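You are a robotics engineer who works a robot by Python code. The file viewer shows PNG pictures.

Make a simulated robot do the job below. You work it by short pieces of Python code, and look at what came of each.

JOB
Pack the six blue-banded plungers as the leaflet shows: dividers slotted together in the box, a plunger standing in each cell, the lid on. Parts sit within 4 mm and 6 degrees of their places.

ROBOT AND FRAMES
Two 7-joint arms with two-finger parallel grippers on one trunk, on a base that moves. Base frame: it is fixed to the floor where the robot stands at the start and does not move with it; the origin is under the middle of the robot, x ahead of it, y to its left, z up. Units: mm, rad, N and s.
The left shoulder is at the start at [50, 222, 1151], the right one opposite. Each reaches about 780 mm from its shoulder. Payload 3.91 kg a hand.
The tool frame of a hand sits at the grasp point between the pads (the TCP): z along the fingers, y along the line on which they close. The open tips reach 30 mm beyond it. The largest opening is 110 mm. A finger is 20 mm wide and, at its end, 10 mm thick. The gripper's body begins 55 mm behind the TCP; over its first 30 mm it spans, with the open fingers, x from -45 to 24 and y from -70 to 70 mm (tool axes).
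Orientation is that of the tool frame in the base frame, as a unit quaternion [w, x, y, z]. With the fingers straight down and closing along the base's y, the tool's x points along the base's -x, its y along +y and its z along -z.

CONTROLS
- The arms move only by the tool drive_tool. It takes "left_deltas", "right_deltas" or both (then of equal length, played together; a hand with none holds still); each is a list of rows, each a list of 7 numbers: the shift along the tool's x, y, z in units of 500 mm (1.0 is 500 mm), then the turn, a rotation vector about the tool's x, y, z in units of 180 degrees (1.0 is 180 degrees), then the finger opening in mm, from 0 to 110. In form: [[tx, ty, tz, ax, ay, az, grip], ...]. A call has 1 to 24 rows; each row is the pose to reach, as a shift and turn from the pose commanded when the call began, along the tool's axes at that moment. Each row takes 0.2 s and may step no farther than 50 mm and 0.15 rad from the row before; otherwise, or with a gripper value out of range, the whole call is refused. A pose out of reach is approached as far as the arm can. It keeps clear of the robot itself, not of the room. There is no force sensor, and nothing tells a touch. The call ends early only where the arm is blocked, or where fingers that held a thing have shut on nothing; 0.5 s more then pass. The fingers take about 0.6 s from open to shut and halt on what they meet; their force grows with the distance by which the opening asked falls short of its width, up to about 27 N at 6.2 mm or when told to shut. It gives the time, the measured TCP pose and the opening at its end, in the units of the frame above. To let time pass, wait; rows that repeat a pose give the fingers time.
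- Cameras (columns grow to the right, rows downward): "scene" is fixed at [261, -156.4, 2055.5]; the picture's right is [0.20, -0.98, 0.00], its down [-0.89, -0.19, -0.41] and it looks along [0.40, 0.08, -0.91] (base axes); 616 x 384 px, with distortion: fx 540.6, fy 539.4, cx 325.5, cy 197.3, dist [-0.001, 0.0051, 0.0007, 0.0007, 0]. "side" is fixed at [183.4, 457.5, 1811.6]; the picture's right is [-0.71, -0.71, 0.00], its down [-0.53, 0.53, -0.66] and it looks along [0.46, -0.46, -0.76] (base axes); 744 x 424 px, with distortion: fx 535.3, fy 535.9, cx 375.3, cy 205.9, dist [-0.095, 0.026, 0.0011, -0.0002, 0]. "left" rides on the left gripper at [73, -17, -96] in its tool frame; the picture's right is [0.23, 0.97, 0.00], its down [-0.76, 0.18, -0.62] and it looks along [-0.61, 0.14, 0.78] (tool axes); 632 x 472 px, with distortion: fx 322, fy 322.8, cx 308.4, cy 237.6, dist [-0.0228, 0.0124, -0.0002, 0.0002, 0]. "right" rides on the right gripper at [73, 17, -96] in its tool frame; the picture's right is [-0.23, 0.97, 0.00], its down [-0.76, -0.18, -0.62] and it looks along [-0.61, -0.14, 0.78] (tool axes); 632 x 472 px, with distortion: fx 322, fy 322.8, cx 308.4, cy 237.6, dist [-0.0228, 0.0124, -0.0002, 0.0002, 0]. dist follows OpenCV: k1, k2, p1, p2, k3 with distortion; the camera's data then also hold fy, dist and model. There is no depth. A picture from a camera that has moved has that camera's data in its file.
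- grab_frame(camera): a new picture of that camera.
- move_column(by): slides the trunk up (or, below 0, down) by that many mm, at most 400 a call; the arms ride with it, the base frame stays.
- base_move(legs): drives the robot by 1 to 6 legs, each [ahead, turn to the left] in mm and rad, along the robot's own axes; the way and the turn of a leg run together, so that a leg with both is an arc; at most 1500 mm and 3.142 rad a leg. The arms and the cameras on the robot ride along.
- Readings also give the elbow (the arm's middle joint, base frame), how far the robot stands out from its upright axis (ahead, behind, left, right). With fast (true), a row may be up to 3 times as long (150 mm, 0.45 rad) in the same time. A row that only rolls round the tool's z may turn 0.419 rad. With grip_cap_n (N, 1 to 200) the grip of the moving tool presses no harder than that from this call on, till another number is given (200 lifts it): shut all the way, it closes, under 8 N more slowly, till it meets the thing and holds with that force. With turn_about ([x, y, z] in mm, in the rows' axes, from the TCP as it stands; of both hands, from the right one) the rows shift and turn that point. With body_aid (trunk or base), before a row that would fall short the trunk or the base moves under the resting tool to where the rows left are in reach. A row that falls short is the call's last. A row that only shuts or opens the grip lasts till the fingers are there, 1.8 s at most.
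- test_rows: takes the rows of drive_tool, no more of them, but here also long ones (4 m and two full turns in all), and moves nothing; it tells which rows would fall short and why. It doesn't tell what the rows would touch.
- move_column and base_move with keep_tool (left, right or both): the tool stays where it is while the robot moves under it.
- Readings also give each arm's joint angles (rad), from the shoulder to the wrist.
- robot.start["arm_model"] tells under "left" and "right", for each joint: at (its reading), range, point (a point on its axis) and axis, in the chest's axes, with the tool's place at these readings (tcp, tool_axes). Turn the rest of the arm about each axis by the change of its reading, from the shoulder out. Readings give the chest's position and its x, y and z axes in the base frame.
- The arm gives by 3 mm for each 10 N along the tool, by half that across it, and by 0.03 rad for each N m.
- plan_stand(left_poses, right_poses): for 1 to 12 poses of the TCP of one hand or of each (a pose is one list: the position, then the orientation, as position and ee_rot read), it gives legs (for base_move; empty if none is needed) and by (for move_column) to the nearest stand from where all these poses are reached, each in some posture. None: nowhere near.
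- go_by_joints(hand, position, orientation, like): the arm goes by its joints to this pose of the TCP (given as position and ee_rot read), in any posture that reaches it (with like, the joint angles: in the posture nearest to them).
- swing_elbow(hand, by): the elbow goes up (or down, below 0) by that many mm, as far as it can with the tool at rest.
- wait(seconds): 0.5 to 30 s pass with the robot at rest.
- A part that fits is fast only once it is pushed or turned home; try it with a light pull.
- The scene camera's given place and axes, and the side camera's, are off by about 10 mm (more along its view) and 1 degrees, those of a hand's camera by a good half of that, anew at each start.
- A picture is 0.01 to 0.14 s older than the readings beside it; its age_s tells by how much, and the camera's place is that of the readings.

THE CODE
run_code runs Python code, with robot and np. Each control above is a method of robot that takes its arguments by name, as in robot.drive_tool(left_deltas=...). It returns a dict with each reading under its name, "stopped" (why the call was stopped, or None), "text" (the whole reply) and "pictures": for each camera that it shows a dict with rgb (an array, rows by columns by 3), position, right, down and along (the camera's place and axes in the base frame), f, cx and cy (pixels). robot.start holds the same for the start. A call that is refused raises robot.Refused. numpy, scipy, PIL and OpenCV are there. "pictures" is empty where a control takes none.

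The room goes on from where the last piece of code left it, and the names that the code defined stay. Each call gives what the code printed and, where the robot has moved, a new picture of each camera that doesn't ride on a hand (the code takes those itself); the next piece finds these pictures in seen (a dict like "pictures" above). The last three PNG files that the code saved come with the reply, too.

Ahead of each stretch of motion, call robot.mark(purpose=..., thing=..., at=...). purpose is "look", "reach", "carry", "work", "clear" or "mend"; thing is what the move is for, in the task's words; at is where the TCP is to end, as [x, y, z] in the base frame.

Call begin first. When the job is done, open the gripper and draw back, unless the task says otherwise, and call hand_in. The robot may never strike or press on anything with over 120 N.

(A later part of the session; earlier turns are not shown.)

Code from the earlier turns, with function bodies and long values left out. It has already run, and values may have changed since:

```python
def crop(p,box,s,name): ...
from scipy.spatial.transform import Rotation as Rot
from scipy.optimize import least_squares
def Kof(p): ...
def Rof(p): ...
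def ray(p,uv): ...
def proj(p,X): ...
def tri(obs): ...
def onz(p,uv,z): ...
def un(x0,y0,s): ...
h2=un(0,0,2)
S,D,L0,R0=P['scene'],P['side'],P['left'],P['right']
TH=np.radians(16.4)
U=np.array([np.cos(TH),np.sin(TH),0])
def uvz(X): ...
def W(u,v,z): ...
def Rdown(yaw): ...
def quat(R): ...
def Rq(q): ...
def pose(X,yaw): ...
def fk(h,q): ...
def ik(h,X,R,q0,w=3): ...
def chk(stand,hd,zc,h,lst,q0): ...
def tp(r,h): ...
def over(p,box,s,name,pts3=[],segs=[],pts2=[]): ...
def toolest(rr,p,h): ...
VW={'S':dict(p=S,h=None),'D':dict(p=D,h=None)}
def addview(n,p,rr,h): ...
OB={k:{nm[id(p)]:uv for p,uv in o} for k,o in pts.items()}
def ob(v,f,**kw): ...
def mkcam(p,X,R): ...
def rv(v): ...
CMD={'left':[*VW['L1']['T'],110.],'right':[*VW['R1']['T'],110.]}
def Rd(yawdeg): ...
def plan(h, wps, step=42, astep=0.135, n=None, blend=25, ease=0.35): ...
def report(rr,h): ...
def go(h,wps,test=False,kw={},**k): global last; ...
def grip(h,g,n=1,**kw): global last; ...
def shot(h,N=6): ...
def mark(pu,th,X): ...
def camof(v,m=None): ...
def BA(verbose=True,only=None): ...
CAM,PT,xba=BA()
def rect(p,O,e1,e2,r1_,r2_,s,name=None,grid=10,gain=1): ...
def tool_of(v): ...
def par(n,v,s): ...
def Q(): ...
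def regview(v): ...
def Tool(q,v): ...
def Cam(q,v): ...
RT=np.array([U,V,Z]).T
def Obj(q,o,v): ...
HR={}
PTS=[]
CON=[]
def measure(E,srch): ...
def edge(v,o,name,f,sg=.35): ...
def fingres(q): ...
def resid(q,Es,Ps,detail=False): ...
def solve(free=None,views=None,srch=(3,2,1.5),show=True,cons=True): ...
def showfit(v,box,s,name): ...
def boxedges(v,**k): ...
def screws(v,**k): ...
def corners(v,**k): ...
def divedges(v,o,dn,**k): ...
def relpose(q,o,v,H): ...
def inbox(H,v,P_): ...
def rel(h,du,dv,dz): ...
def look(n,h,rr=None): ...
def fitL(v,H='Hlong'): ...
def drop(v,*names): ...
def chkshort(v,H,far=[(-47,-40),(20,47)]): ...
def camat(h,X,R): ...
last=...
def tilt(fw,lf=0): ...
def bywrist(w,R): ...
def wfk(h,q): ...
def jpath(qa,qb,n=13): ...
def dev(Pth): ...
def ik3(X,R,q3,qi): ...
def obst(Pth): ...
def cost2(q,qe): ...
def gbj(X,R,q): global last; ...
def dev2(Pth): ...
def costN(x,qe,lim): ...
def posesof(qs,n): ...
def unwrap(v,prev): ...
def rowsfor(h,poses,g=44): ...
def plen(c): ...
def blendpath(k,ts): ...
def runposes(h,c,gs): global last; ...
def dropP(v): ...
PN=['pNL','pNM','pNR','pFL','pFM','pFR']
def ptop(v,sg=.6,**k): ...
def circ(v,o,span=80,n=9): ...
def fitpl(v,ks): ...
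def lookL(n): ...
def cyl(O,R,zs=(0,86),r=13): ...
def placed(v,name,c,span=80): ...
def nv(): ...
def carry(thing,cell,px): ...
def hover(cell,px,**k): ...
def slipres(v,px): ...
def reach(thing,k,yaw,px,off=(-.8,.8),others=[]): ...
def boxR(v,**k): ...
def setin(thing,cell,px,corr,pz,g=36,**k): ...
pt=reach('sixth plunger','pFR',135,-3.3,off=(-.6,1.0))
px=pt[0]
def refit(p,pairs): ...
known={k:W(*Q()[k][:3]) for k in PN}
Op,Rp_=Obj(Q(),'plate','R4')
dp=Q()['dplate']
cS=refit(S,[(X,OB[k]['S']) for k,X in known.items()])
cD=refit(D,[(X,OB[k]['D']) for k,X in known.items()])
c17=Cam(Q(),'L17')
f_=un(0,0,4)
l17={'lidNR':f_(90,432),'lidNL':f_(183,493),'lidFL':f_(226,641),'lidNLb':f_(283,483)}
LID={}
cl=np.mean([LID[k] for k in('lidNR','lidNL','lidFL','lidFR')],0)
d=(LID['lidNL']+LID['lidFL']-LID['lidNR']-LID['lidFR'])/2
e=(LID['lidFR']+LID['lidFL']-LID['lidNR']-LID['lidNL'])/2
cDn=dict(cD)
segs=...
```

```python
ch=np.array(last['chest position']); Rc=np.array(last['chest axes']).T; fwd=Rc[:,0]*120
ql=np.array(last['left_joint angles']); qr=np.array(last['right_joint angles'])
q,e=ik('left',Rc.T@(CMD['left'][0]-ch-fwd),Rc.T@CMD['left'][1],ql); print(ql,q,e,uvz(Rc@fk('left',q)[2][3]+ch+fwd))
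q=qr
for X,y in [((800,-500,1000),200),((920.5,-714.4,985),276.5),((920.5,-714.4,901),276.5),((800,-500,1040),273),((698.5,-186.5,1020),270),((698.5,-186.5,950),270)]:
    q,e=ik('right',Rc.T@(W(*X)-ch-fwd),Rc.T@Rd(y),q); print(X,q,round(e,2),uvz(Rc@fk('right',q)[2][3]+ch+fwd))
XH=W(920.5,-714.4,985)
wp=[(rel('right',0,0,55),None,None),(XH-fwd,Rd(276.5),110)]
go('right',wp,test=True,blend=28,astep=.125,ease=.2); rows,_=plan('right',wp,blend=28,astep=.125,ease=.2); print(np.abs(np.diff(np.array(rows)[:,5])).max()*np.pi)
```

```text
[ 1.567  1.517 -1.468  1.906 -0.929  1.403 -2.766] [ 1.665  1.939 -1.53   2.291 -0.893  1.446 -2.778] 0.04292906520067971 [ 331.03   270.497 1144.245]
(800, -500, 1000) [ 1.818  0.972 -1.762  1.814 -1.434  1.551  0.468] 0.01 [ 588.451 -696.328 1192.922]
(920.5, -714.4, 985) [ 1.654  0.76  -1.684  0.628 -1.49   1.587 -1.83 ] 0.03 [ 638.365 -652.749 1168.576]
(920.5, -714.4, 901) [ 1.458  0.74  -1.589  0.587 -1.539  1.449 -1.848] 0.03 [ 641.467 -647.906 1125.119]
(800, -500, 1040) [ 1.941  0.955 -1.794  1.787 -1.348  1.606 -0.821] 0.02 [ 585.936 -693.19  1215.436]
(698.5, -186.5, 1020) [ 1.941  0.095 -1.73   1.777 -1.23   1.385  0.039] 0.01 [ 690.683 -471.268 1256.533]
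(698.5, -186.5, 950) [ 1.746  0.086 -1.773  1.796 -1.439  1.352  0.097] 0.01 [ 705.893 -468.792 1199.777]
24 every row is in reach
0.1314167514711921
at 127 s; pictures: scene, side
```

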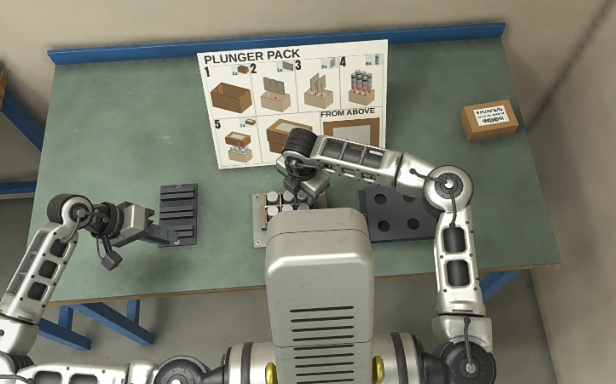

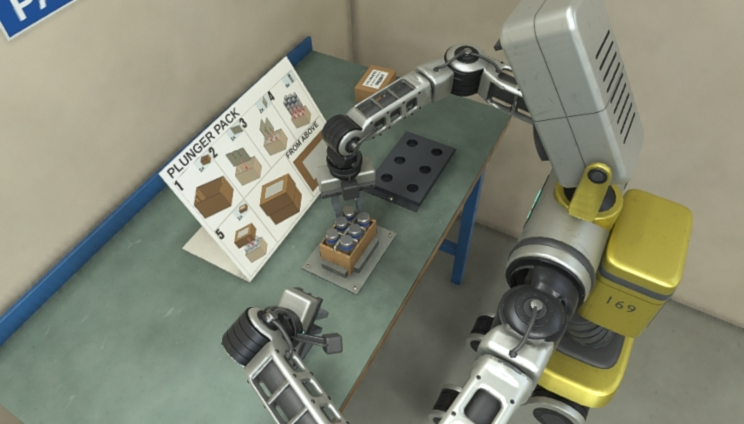

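```python
mark('reach','lid',W(920.5,-714.4,902))
r=go('right',wp,blend=28,astep=.125,ease=.2)
c0=np.array(r['chest position']); h0=r['robot x, y, heading']
r=robot.base_move(legs=[[120,0]],keep_tool='left'); last=r; print(r['text'])
print(h0,uvz(np.array(r['chest position'])-c0))
look('R27','right'); X,R=VW['R27']['T']; CMD['right']=[X,R,110.]; print(uvz(X),uvz(Rot.from_matrix(R@Rd(276.5).T).as_rotvec())*1000)
crop(VW['R27']['p'],(0,0,632,472),2,'a.png')
cL=lookL('L27'); showfit('L27',(0,0,300,220),4,'b.png')
```

```text
right t 131.8 cmd [ 800.5 -713.2  985. ] meas-cmd [0.1 1.7 1.6] rot [-4.1  1.8  4.5] w 110.1 q [1.642, 0.766, -1.634, 0.646, -1.532, 1.604, -1.822] elb [ 520. -652. 1164.] chest z 1152.0 stopped None
time: 134.8
left_position: [565.6, 240.1, 1029.0]
left_ee_rot: [0.047, -0.134, 0.936, -0.322]
left_width: 17.8
left_joint angles: [1.644, 1.934, -1.51, 2.283, -0.888, 1.443, -2.786]
left_elbow: [247.0, 355.3, 1145.6]
right_position: [1086.5, -422.5, 984.8]
right_ee_rot: [0.0, 0.551, 0.835, -0.001]
right_width: 110.1
right_joint angles: [1.656, 0.766, -1.679, 0.649, -1.499, 1.59, -1.819]
right_elbow: [800.5, -448.5, 1168.9]
trunk travel left (down, up): [-393.0, 89.0]
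robot x, y, heading: [417.6, -123.4, 0.271]
stands out: [632.0, 293.0, 565.0, 516.0]
chest position: [419.3, -123.4, 1151.7]
chest axes: [[0.9621, 0.2726, -0.0005], [-0.2726, 0.9621, 0.0], [0.0004, 0.0001, 1.0]]
[301.9, -155.2, 0.274] [123.538  -1.021  -0.3  ]
[ 922.839 -712.257  984.531] [-3.274  1.403  3.666]
at 135 s; pictures: scene, side, a.png, b.png
```

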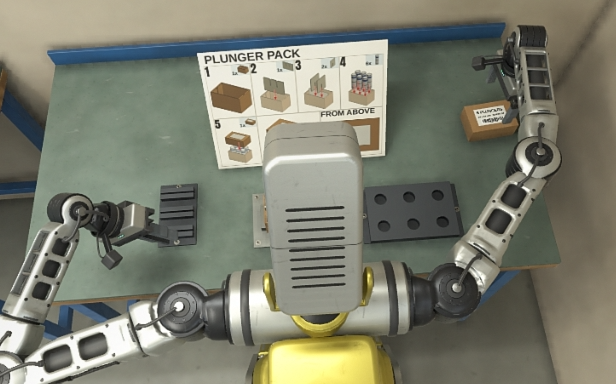

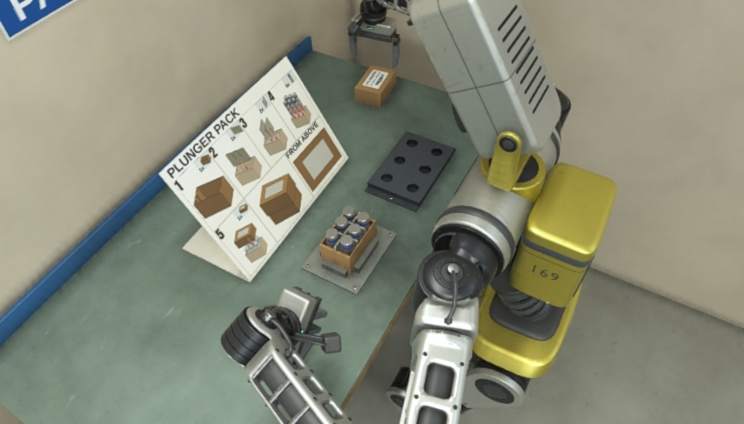

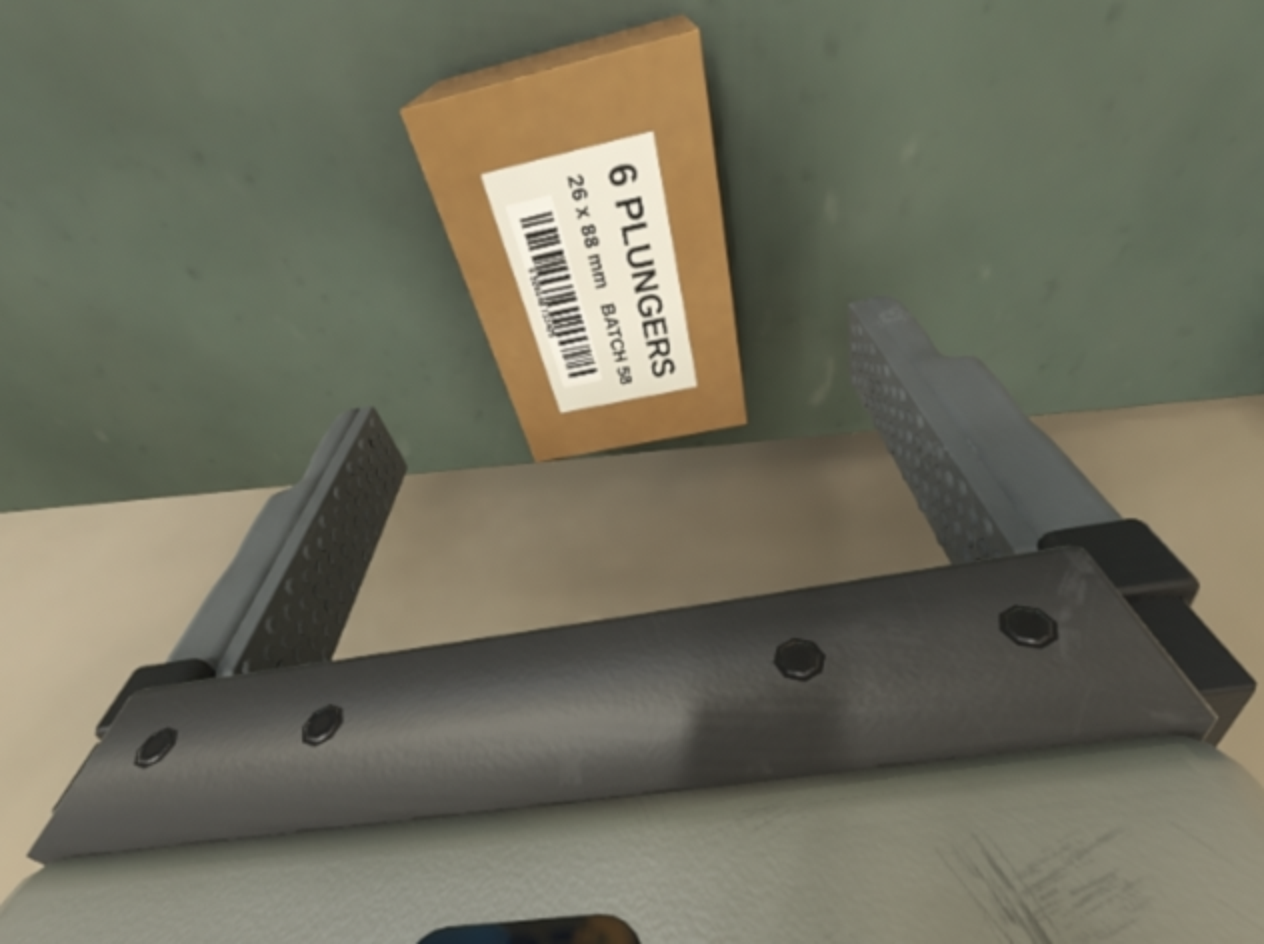

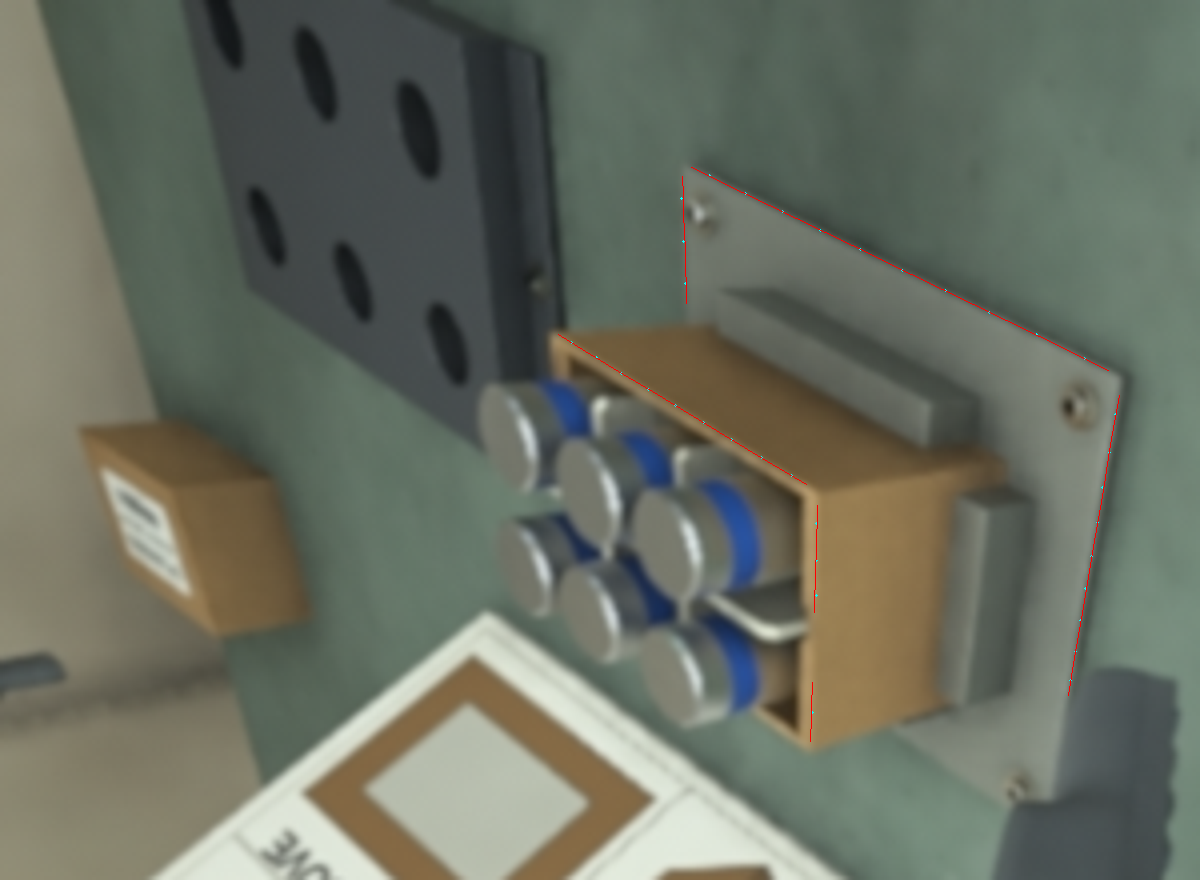

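```python
par('lid',[920.5,-714.4,896,0,0,np.radians(6.5)],[4,4,1.5,.0005,.0005,.03]); par('dlid',[39.5,60,46.5],[1.5,1.5,1.5]); par('dlab',[24,37.],[4,4])
CON.append(lambda q:np.array([(q['lid'][2]-q['dlid'][2]-850)/1.]))
def lidedges(v,o,**k):
    for nme,rs in k.items():
        kind,side=nme[0],nme[1]; sgn=1 if side in 'FL' else -1
        for a,b in rs:
            def f(q,kind=kind,side=side,sgn=sgn,a=a,b=b,nme=nme):
                d=q['dlid']; z=-d[2] if kind=='b' else 0; hu,hv=q['dlab'] if kind=='l' else d[:2]
                if kind=='v': s2=1 if nme[2]=='L' else -1; return (sgn*hu,s2*hv,-a),(sgn*hu,s2*hv,-b)
                return ((sgn*hu,a,z),(sgn*hu,b,z)) if side in 'FN' else ((a,sgn*hv,z),(b,sgn*hv,z))
            edge(v,o,nme,f,.35 if kind!='b' else .6)
def lidpts(v,o,dn,**k):
    for nme,uv in k.items(): PTS.append(dict(v=v,o=o,name=nme,px=np.array(uv),sg=1.,f=lambda q,nme=nme:(q[dn][0]*(1 if nme[0]=='F' else -1),q[dn][1]*(1 if nme[1]=='L' else -1),-q['dlid'][2] if len(nme)>2 else 0)))
lidpts('R27','lid','dlid',NL=h2(401,110),FL=h2(699,28),FR=h2(746,423),NR=h2(536,461))
lidpts('R27','lid','dlab',NL=h2(481,175),FL=h2(654,131),FR=h2(697,386),NR=h2(561,412))
lidpts('L17','lid','dlid',NR=l17['lidNR'],NL=l17['lidNL'],FL=l17['lidFL'],NLb=l17['lidNLb'])
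fl=['lid','dlid','dlab','eR27']
solve(free=fl,views=['R27','L17'],srch=(0,),show=False)
lidedges('R27','lid',tF=[(-55,55)],tN=[(-55,55)],tL=[(-35,35)],tR=[(-35,35)],bL=[(-35,35)],lF=[(-33,33)],lN=[(-33,33)],lL=[(-20,20)],lR=[(-20,20)])
solve(free=fl,views=['R27','L17'],srch=(2.5,1.5))
X,R=Tool(Q(),'R27'); HR['Hlid']=Rd(270).T@RT; print(relpose(Q(),'lid','R27','Hlid'),uvz(X))
showfit('R27',(150,0,450,260),4,'a.png')
```

```text
lid [ 919.63 -711.85  896.13    0.06   -0.01  104.98] +- [0.6  0.8  0.77 0.5  0.5  2.07]
dlid [39.14 59.45 46.34] +- [0.22 0.33 0.89]
dlab [24.1 40. ] +- [0.15 0.23]
eR27 [ 0.05 -0.05  0.01 -0.33 -0.13  0.01] +- [0.63 0.63 0.67 1.18 1.19 1.2 ]
[('L17', 'box', 'oN', 8, 0.85, 0.05), ('L17', 'box', 'oL', 3, 1.21, 0.08), ('L17', 'box', 'oL', 1, 1.21, 0.0), ('L17', 'plate', 'pN', 10, 0.65, 0.1), ('L17', 'plate', 'pL', 9, 1.14, 0.09), ('L17', 'plate', 'NR', 2, 0.21, 0.78), ('L17', 'tscrew', 's', 2, -0.06, 0.4), ('R27', 'lid', 'NL', 2, -0.66, 0.45), ('R27', 'lid', 'FR', 2, 0.38, 0.02), ('R27', 'lid', 'NR', 2, 0.17, 0.47), ('R27', 'lid', 'NL', 2, -0.62, 0.03), ('R27', 'lid', 'FL', 2, -0.47, 0.18), ('R27', 'lid', 'NR', 2, -0.26, 0.26), ('L17', 'lid', 'NL', 2, -0.01, 0.39), ('L17', 'lid', 'FL', 2, 0.24, 0.36)]
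[ 1.145 -3.004 88.414 -0.002  0.004  0.012] [ 922.869 -712.316  984.542]
at 135 s; pictures: a.png
```

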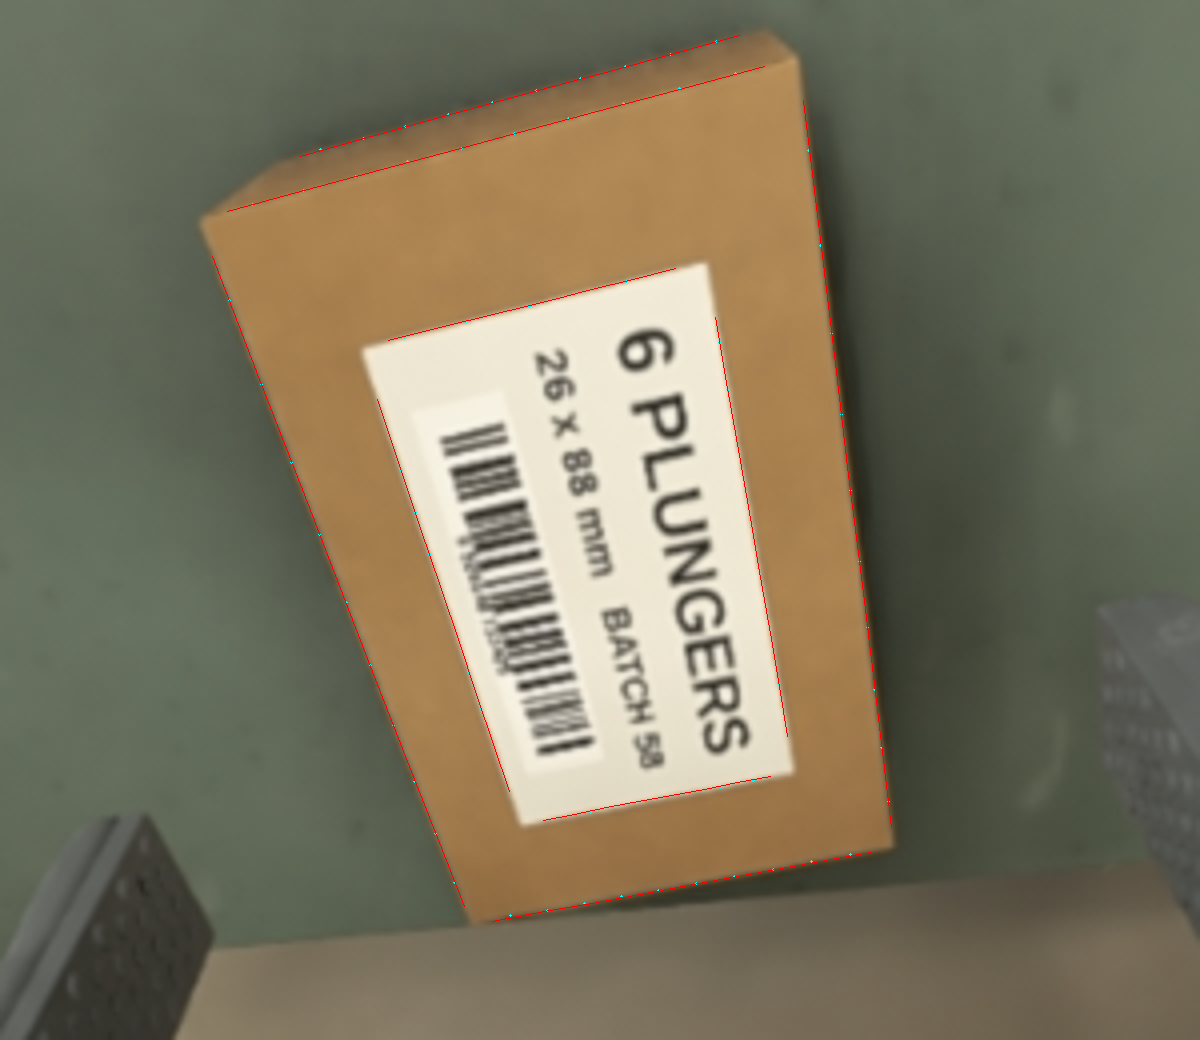

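```python
r=go('right',[(W(919.8,-712.2,950),Rd(276.05),None),(W(919.8,-712.2,898),None,100)],step=25,ease=.6)
look('R28','right')
lidedges('R28','lid',lF=[(-15,33)],lN=[(-15,33)],lL=[(-20,20)]); solve(free=['eR28'],views=['R28'],srch=(7,3),show=False)
lidedges('R28','lid',tF=[(22,55)],tN=[(22,55)],tL=[(-35,35)],bL=[(-35,35)])
solve(free=fl+['eR28'],views=['R27','R28'],srch=(2.5,1.5))
X,R=Tool(Q(),'R28'); print(relpose(Q(),'lid','R28','Hlid'),uvz(X))
showfit('R28',(0,0,632,400),2,'a.png')
```

```text
right t 136.3 cmd [ 919.8 -712.2  898. ] meas-cmd [-0.7  0.7  1. ] rot [-2.6  3.1 -2. ] w 101.1 q [1.485, 0.764, -1.67, 0.644, -1.485, 1.428, -1.806] elb [ 644. -653. 1130.] chest z 1151.7 stopped None
lid [ 919.6  -711.62  896.58    0.06   -0.01  104.47] +- [0.5  0.67 0.79 0.5  0.5  1.43]
dlid [39.01 59.34 46.89] +- [0.23 0.35 0.72]
dlab [24.05 39.84] +- [0.15 0.24]
eR27 [-0.02 -0.03  0.02 -0.16 -0.09 -0.13] +- [0.5  0.5  0.61 1.15 1.18 1.09]
eR28 [ 0.07 -0.04  0.01 -0.18  0.02  0.15] +- [0.5  0.5  0.47 1.16 1.18 1.09]
[('R27', 'lid', 'NL', 2, -0.7, 0.35), ('R27', 'lid', 'FR', 2, 0.38, 0.1), ('R27', 'lid', 'NR', 2, 0.2, 0.48), ('R27', 'lid', 'NL', 2, -0.55, 0.0), ('R27', 'lid', 'FL', 2, -0.36, 0.22), ('R27', 'lid', 'NR', 2, -0.32, 0.26)]
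[ 0.446  0.563  2.549 -0.003  0.004 -0.002] [ 919.095 -712.11   899.129]
at 136 s; pictures: scene, side, a.png
```

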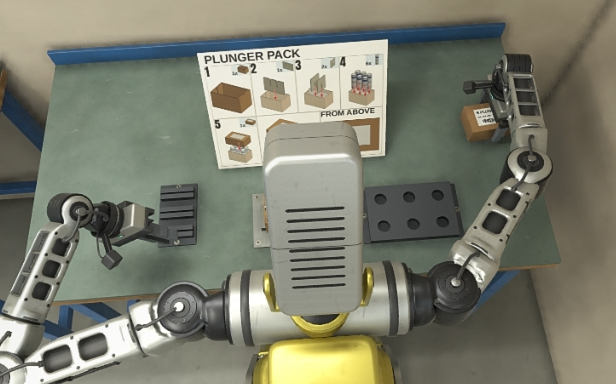

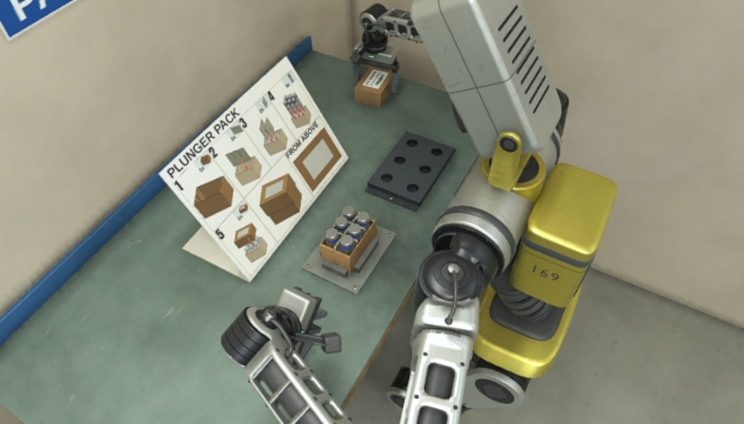

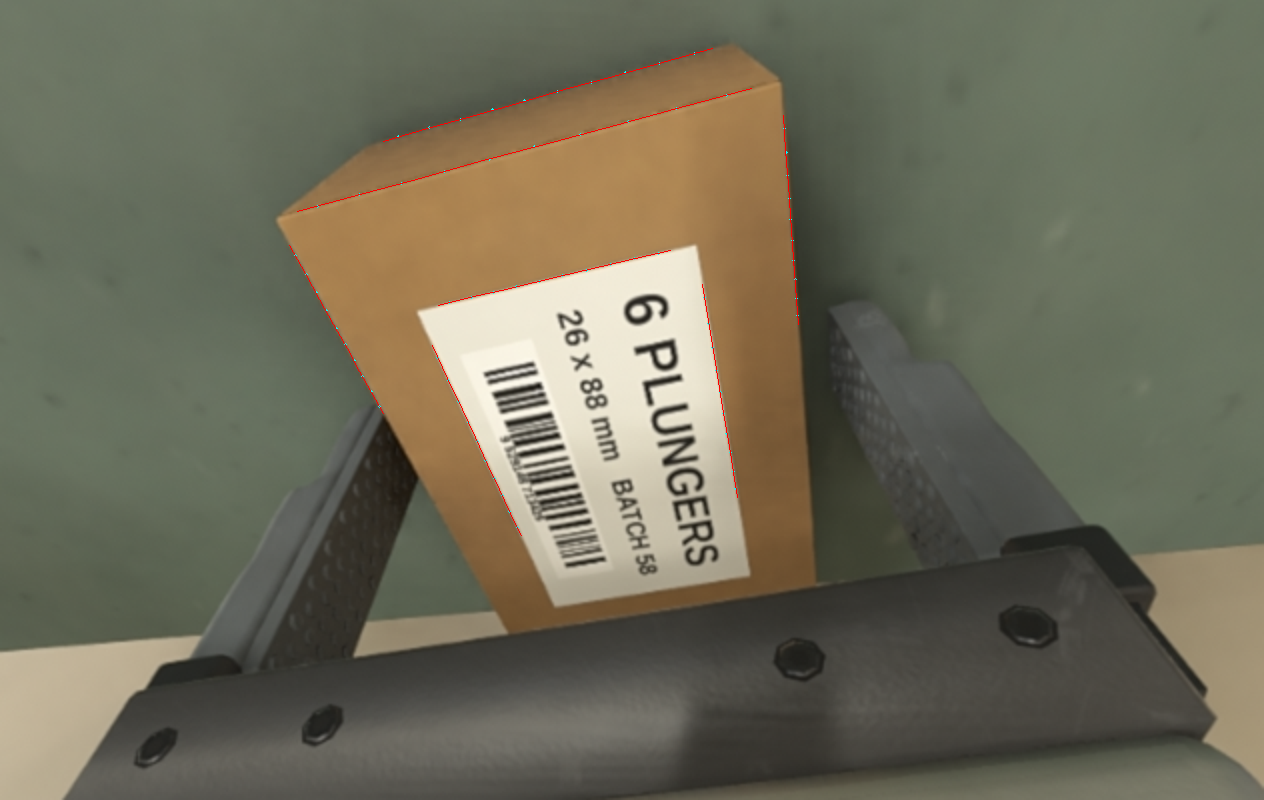

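```python
grip('right',0)
mark('carry','lid',W(698.5,-186.9,950))
wp=[(W(915,-710,970),None,None),(W(765,-520,1020),Rd(273),None),(W(698.9,-187.3,1030),Rd(270),None),(W(698.9,-187.3,1003),None,None)]
go('right',wp,test=True,blend=60,step=40,ease=.45)
r=go('right',wp,blend=60,step=40,ease=.45)
look('R29','right'); crop(VW['R29']['p'],(0,0,632,400),2,'a.png')
cL=lookL('L29'); showfit('L29',(0,0,300,220),4,'b.png')
```

```text
right t 137.3 cmd [ 919.8 -712.2  898. ] meas-cmd [-0.6  0.7  0.9] rot [-2.6  3.1 -2. ] w 77.9 q [1.485, 0.763, -1.67, 0.642, -1.485, 1.428, -1.806] elb [ 644. -653. 1130.] chest z 1151.7 stopped None
24 every row is in reach
right t 142.6 cmd [ 698.9 -187.3 1003. ] meas-cmd [ 1.3 -0.3  0.1] rot [ 2.8 -0.4 -2.4] w 77.9 q [1.765, 0.112, -1.616, 1.796, -1.386, 1.504, 0.094] elb [ 707. -476. 1209.] chest z 1152.1 stopped None
at 143 s; pictures: scene, side, a.png, b.png
```

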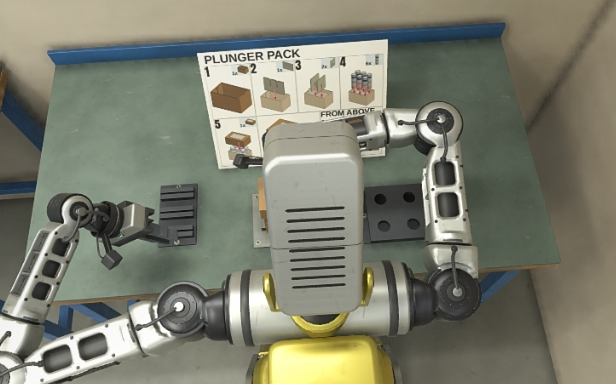

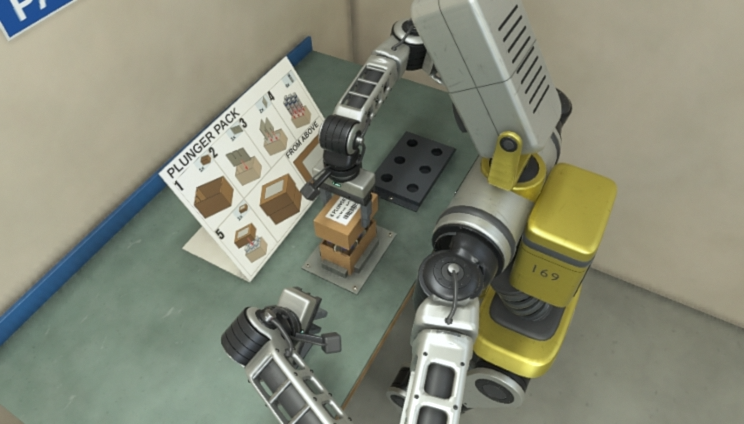

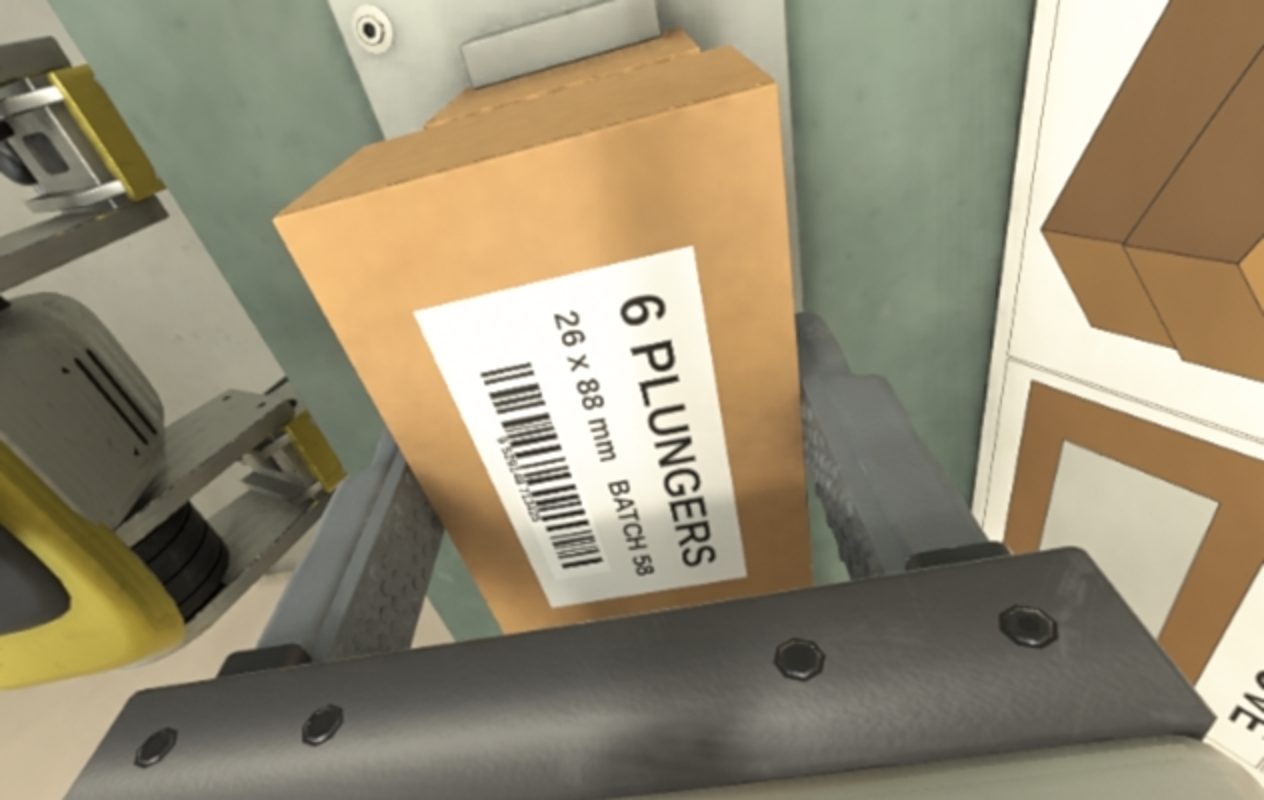

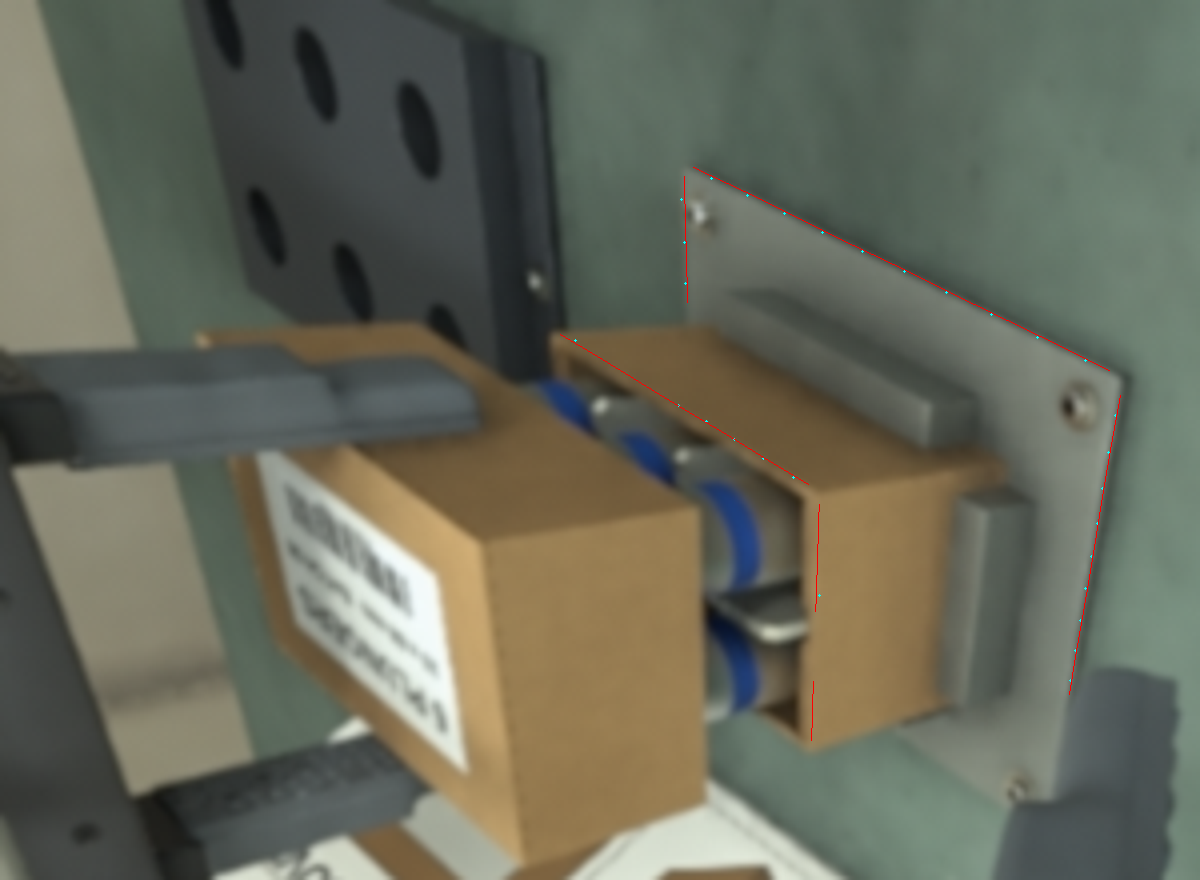

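```python
def Obj(q,o,v):
    if '@' in o: o,v=o.split('@')
    a=q[o]
    if o.startswith('H'): X,R=Tool(q,v); return X+R@a[:3],R@rv(a[3:6])@HR[o]
    return RT@a[:3],RT@rv(a[3:6])
def boxvert(v,**k):
    for nme,(a,b) in k.items():
        s1=1 if nme[0]=='F' else -1; s2=1 if nme[1]=='L' else -1
        edge(v,'box','v'+nme,lambda q,s1=s1,s2=s2,a=a,b=b:((s1*q['dbox'][0],s2*q['dbox'][1],-a),(s1*q['dbox'][0],s2*q['dbox'][1],-b)),.3)
a=relpose(Q(),'lid','R28','Hlid'); par('Hlid',[a[0],0,a[2],0,a[4],0],[.4,.5,.4,.003,.004,.004])
lidedges('R29','Hlid',lF=[(-33,33)],lN=[(-33,33)],lL=[(-20,20)],lR=[(-20,20)],tF=[(22,55)],tN=[(22,55)],tL=[(-35,35)],bL=[(-38,-32),(34,38)],vNL=[(4,42)],vFL=[(4,42)])
solve(free=['Hlid'],views=['R29'],srch=(3,1.5))
screws('R29',NL=h2(373,29)); boxedges('R29',pN=[(45,85)],pF=[(-40,50)]); solve(free=['eR29'],views=['R29'],srch=(4,2),show=False)
boxvert('R29',NL=(4,55),FL=(4,55)); 
def lidL(vL,vR):
    lidedges(vL,'Hlid@'+vR,bL=[(-35,35)],bN=[(-55,55)],tF=[(-50,-10),(30,55)],tL=[(-35,35)],vFL=[(4,42)],vNL=[(4,42)],vNR=[(4,42)],lL=[(-20,20)],lF=[(-33,33)],lN=[(-10,33)])
boxvert('L29',NL=(4,50),FL=(4,35),NR=(4,50)); lidL('L29','R29')
solve(free=['Hlid','eR29','eL29'],views=['R29','L29'],srch=(2.5,1.5))
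def lidoff(v):
    d=Q()['dlid']; o=inbox('Hlid',v,[(0,0,-d[2]),(0,d[1],-d[2]),(0,-d[1],-d[2]),(d[0],0,-d[2]),(-d[0],0,-d[2])]); print(o,'tool-cmd',uvz(Tool(Q(),v)[0]-CMD['right'][0])); return o
lidoff('R29')
showfit('R29',(120,0,440,240),4,'a.png'); showfit('L29',(0,0,300,220),4,'b.png')
```

```text
Hlid [ 0.54 -0.08  2.27 -1.85  1.42 -0.35] +- [0.04 0.05 0.09 2.42 1.38 1.17]
[('R29', 'Hlid', 'bL', 1, -0.59, 0.0), ('R29', 'Hlid', 'bL', 1, -0.49, 0.0)]
Hlid [ 0.54 -0.07  2.3   0.98  1.42 -0.1 ] +- [0.04 0.05 0.09 2.01 1.3  1.07]
eR29 [-0.95  0.23  0.25  1.21 -0.52  0.41] +- [0.16 0.16 0.29 1.26 1.09 1.1 ]
eL29 [-0.51  0.11  0.49 -0.21  0.67 -1.68] +- [0.42 0.34 0.44 1.03 1.17 1.26]
[('L29', 'box', 'oN', 6, -0.1, 0.36), ('L29', 'box', 'oL', 1, -0.66, 0.0), ('L29', 'box', 'oL', 0, None, None), ('L29', 'plate', 'pL', 9, 0.46, 0.05), ('L29', 'plate', 'pR', 3, 0.84, 0.14), ('R29', 'Hlid', 'bL', 1, -0.61, 0.0), ('R29', 'Hlid', 'bL', 1, -0.41, 0.0), ('R29', 'plate', 'pF', 10, -0.72, 0.08), ('L29', 'box', 'vNR', 4, 0.54, 0.12), ('L29', 'Hlid@R29', 'bL', 8, -0.77, 0.26), ('L29', 'Hlid@R29', 'bN', 8, -0.88, 0.15), ('L29', 'Hlid@R29', 'tF', 3, -0.51, 0.13), ('L29', 'Hlid@R29', 'lF', 5, 0.47, 0.11), ('R29', 'plate', 'NL', 2, -0.68, 0.42)]
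[[ -0.164   0.173  35.434]
 [ -0.198  59.516  35.755]
 [ -0.131 -59.171  35.114]
 [ 38.843   0.194  35.458]
 [-39.172   0.151  35.411]] tool-cmd [-0.489  0.204 -0.049]
at 143 s; pictures: a.png, b.png
```

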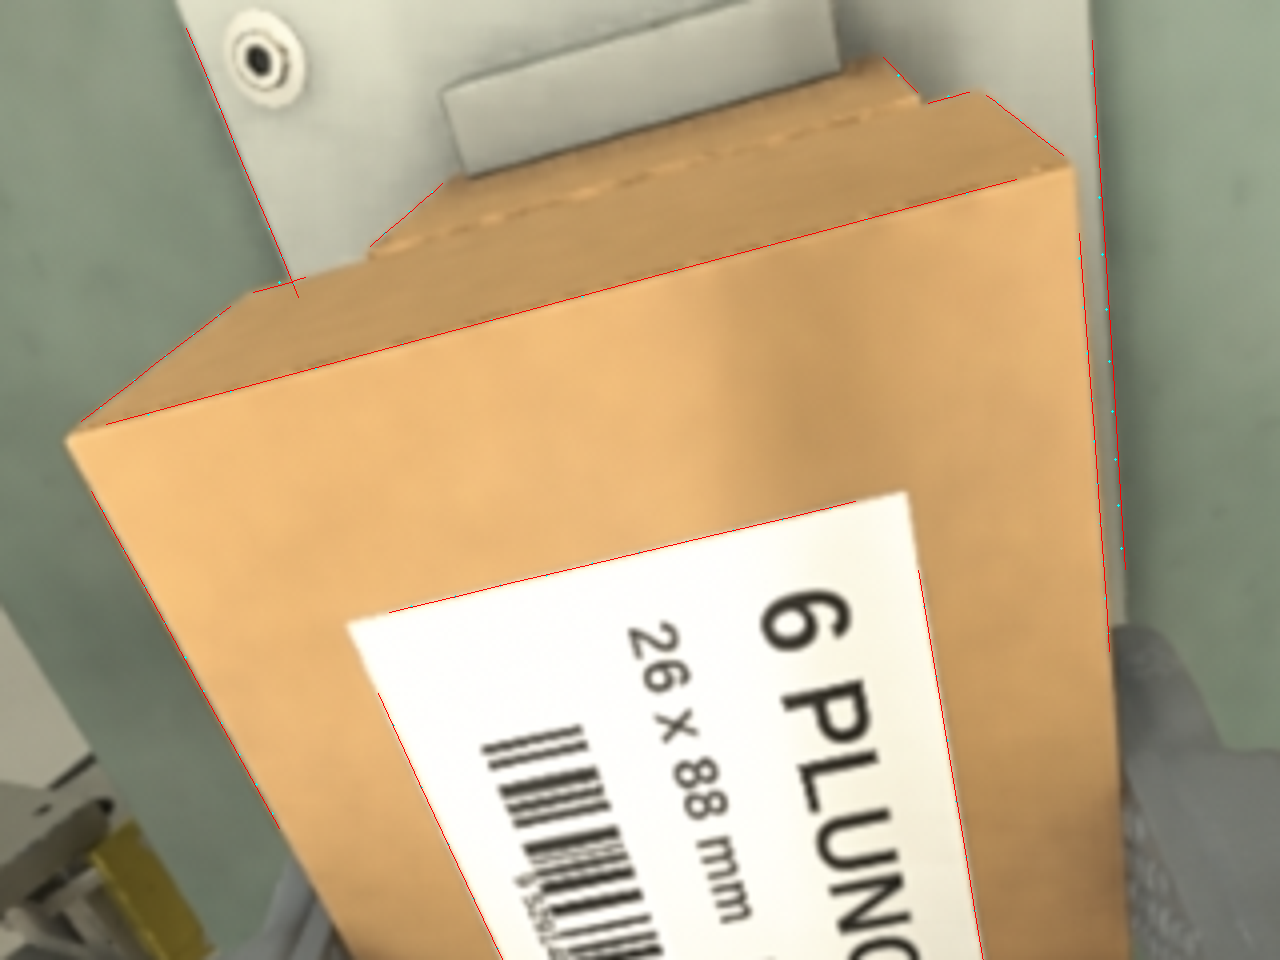

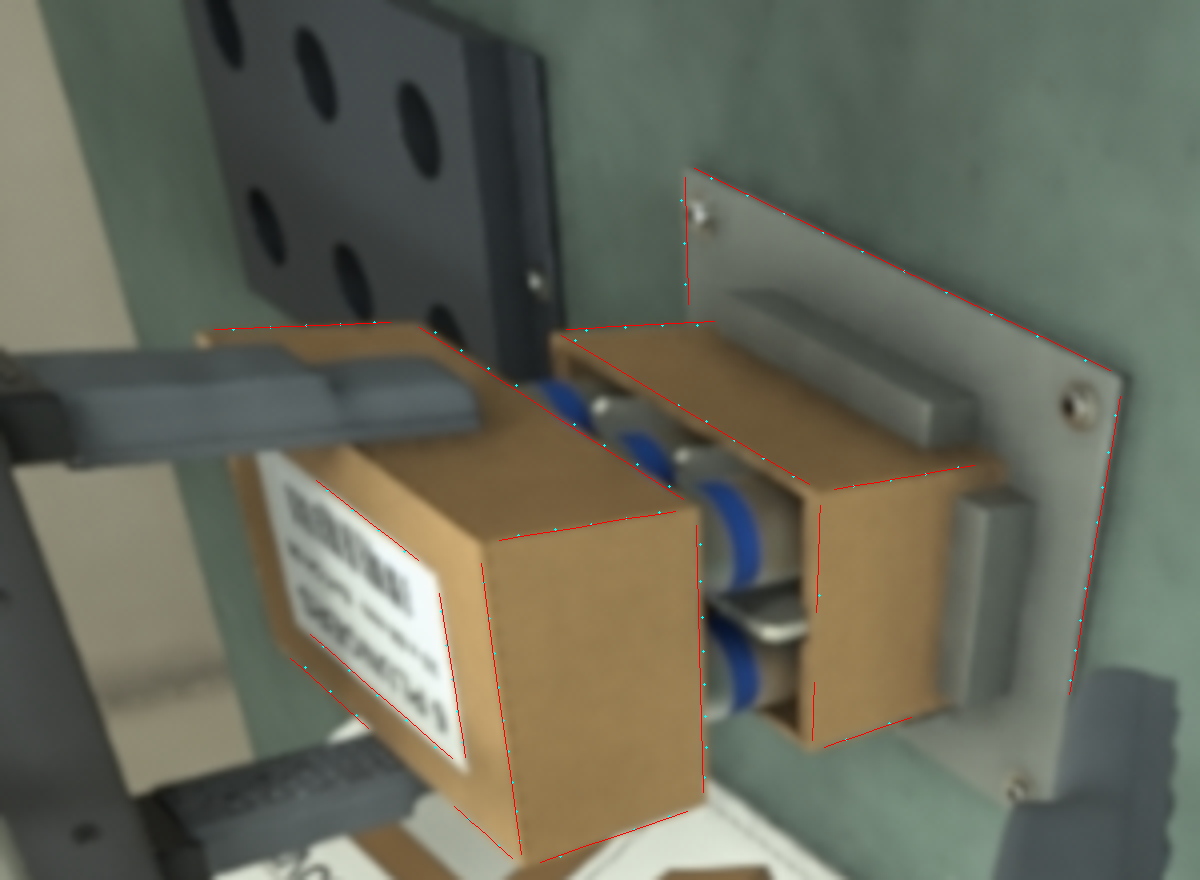

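```python
solve(free=['Hlid','eR29','eL29','dlid','dlab','lid','eR27','eR28'],views=['R27','R28','R29','L29'],srch=(1.5,)); o=lidoff('R29')
r=go('right',[(rel('right',0,0,-(o[0,2]-3)),rv(-U*.003)@CMD['right'][1],None)],n=4,ease=.8)
def lidcheck(n,zv=12):
    vR,vL='R%d'%n,'L%d'%n; look(vR,'right'); look(vL,'left')
    boxedges(vL,pN=[(-85,85)],pL=[(-65,20)]); solve(free=['e'+vL],views=[vL],srch=(3,2),show=False); boxvert(vL,NL=(zv,50),FL=(zv,35),NR=(zv,50)); solve(free=['e'+vL],views=[vL],srch=(2,),show=False)
    lidedges(vR,'Hlid',lF=[(-33,33)],lN=[(-33,33)],lL=[(-20,20)],lR=[(-20,20)],tF=[(22,55)],tN=[(22,55)],vNL=[(4,42)],vFL=[(4,42)])
    boxedges(vR,pN=[(50,80)],pF=[(0,50)]); solve(free=['e'+vR,'Hlid'],views=[vR],srch=(4,2),show=False); boxvert(vR,NL=(zv+8,55),FL=(zv+8,55)); lidL(vL,vR)
    solve(free=['Hlid','e'+vR,'e'+vL],views=[vR,vL],srch=(3,2,1.5)); o=lidoff(vR)
    showfit(vR,(120,0,440,240),4,'a.png'); showfit(vL,(50,30,300,220),5,'b.png'); return o
o=lidcheck(30)
```

```text
Hlid [ 0.23 -0.12  2.62  0.6   1.94 -0.54] +- [0.15 0.06 0.2  1.99 1.48 1.07]
eR29 [-0.83  0.27  0.63  1.21 -0.07  0.48] +- [0.17 0.16 0.35 1.26 1.06 1.11]
eL29 [-0.85  0.47  0.73 -0.13  0.34 -1.89] +- [0.47 0.37 0.46 1.03 1.12 1.33]
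dlid [39.11 59.6  47.85] +- [0.08 0.12 0.31]
dlab [24.12 40.05] +- [0.06 0.1 ]
lid [ 919.57 -711.94  896.32    0.02    0.    104.43] +- [0.5  0.52 0.53 0.49 0.5  1.43]
eR27 [-0.02 -0.02  0.47 -0.24 -0.18 -0.14] +- [0.5  0.5  0.52 1.14 1.18 1.09]
eR28 [ 0.06 -0.04  0.03  0.14  0.15  0.15] +- [0.5  0.5  0.49 1.11 1.18 1.09]
[('R27', 'lid', 'tR', 10, -0.37, 0.14), ('L29', 'box', 'oN', 6, -0.17, 0.37), ('L29', 'box', 'oL', 1, -0.67, 0.0), ('L29', 'box', 'oL', 0, None, None), ('L29', 'plate', 'pR', 3, 0.86, 0.17), ('R29', 'plate', 'pF', 10, -0.53, 0.08), ('L29', 'box', 'vNR', 4, 0.41, 0.13), ('L29', 'Hlid@R29', 'bN', 8, -0.34, 0.17), ('L29', 'Hlid@R29', 'tF', 3, -0.5, 0.09), ('L29', 'Hlid@R29', 'lF', 5, 0.42, 0.08), ('R27', 'lid', 'NL', 2, -0.67, 0.3), ('R27', 'lid', 'FR', 2, 0.39, 0.16), ('R27', 'lid', 'NR', 2, 0.27, 0.46), ('R27', 'lid', 'NL', 2, -0.57, 0.04), ('R27', 'lid', 'FL', 2, -0.41, 0.22), ('R27', 'lid', 'NR', 2, -0.24, 0.27), ('R29', 'plate', 'NL', 2, -0.61, 0.35)]
[[ -0.087  -0.096  34.536]
 [ -0.151  59.5    34.896]
 [ -0.023 -59.692  34.175]
 [ 39.026  -0.054  34.557]
 [-39.2    -0.138  34.514]] tool-cmd [-0.362  0.209  0.334]
right t 143.7 cmd [ 698.9 -187.3  971.5] meas-cmd [-0.1  0.7 -0.1] rot [4.6 1.2 0.4] w 77.9 q [1.714, 0.105, -1.669, 1.805, -1.45, 1.457, 0.105] elb [ 711. -475. 1190.] chest z 1152.1 stopped None
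Hlid [ 0.24 -0.13  2.59 -0.34  1.43 -0.09] +- [0.05 0.05 0.09 2.02 1.48 1.22]
eR30 [-0.52 -0.06  0.6   0.79 -0.62  0.12] +- [0.15 0.14 0.35 1.21 1.14 1.1 ]
eL30 [-0.87  0.51  0.22 -0.37  0.49 -1.89] +- [0.47 0.36 0.46 1.1  1.15 1.38]
[('L30', 'box', 'vNR', 3, 0.46, 0.1), ('R30', 'plate', 'pF', 10, -0.7, 0.1), ('L30', 'Hlid@R30', 'bN', 2, -0.55, 0.05), ('L30', 'Hlid@R30', 'tF', 2, -0.48, 0.1)]
[[ -0.303   0.065   2.594]
 [ -0.402  59.662   2.853]
 [ -0.204 -59.532   2.335]
 [ 38.81    0.13    2.611]
 [-39.416   0.      2.577]] tool-cmd [-0.587  0.428 -0.094]
at 144 s; pictures: scene, side, a.png, b.png
```

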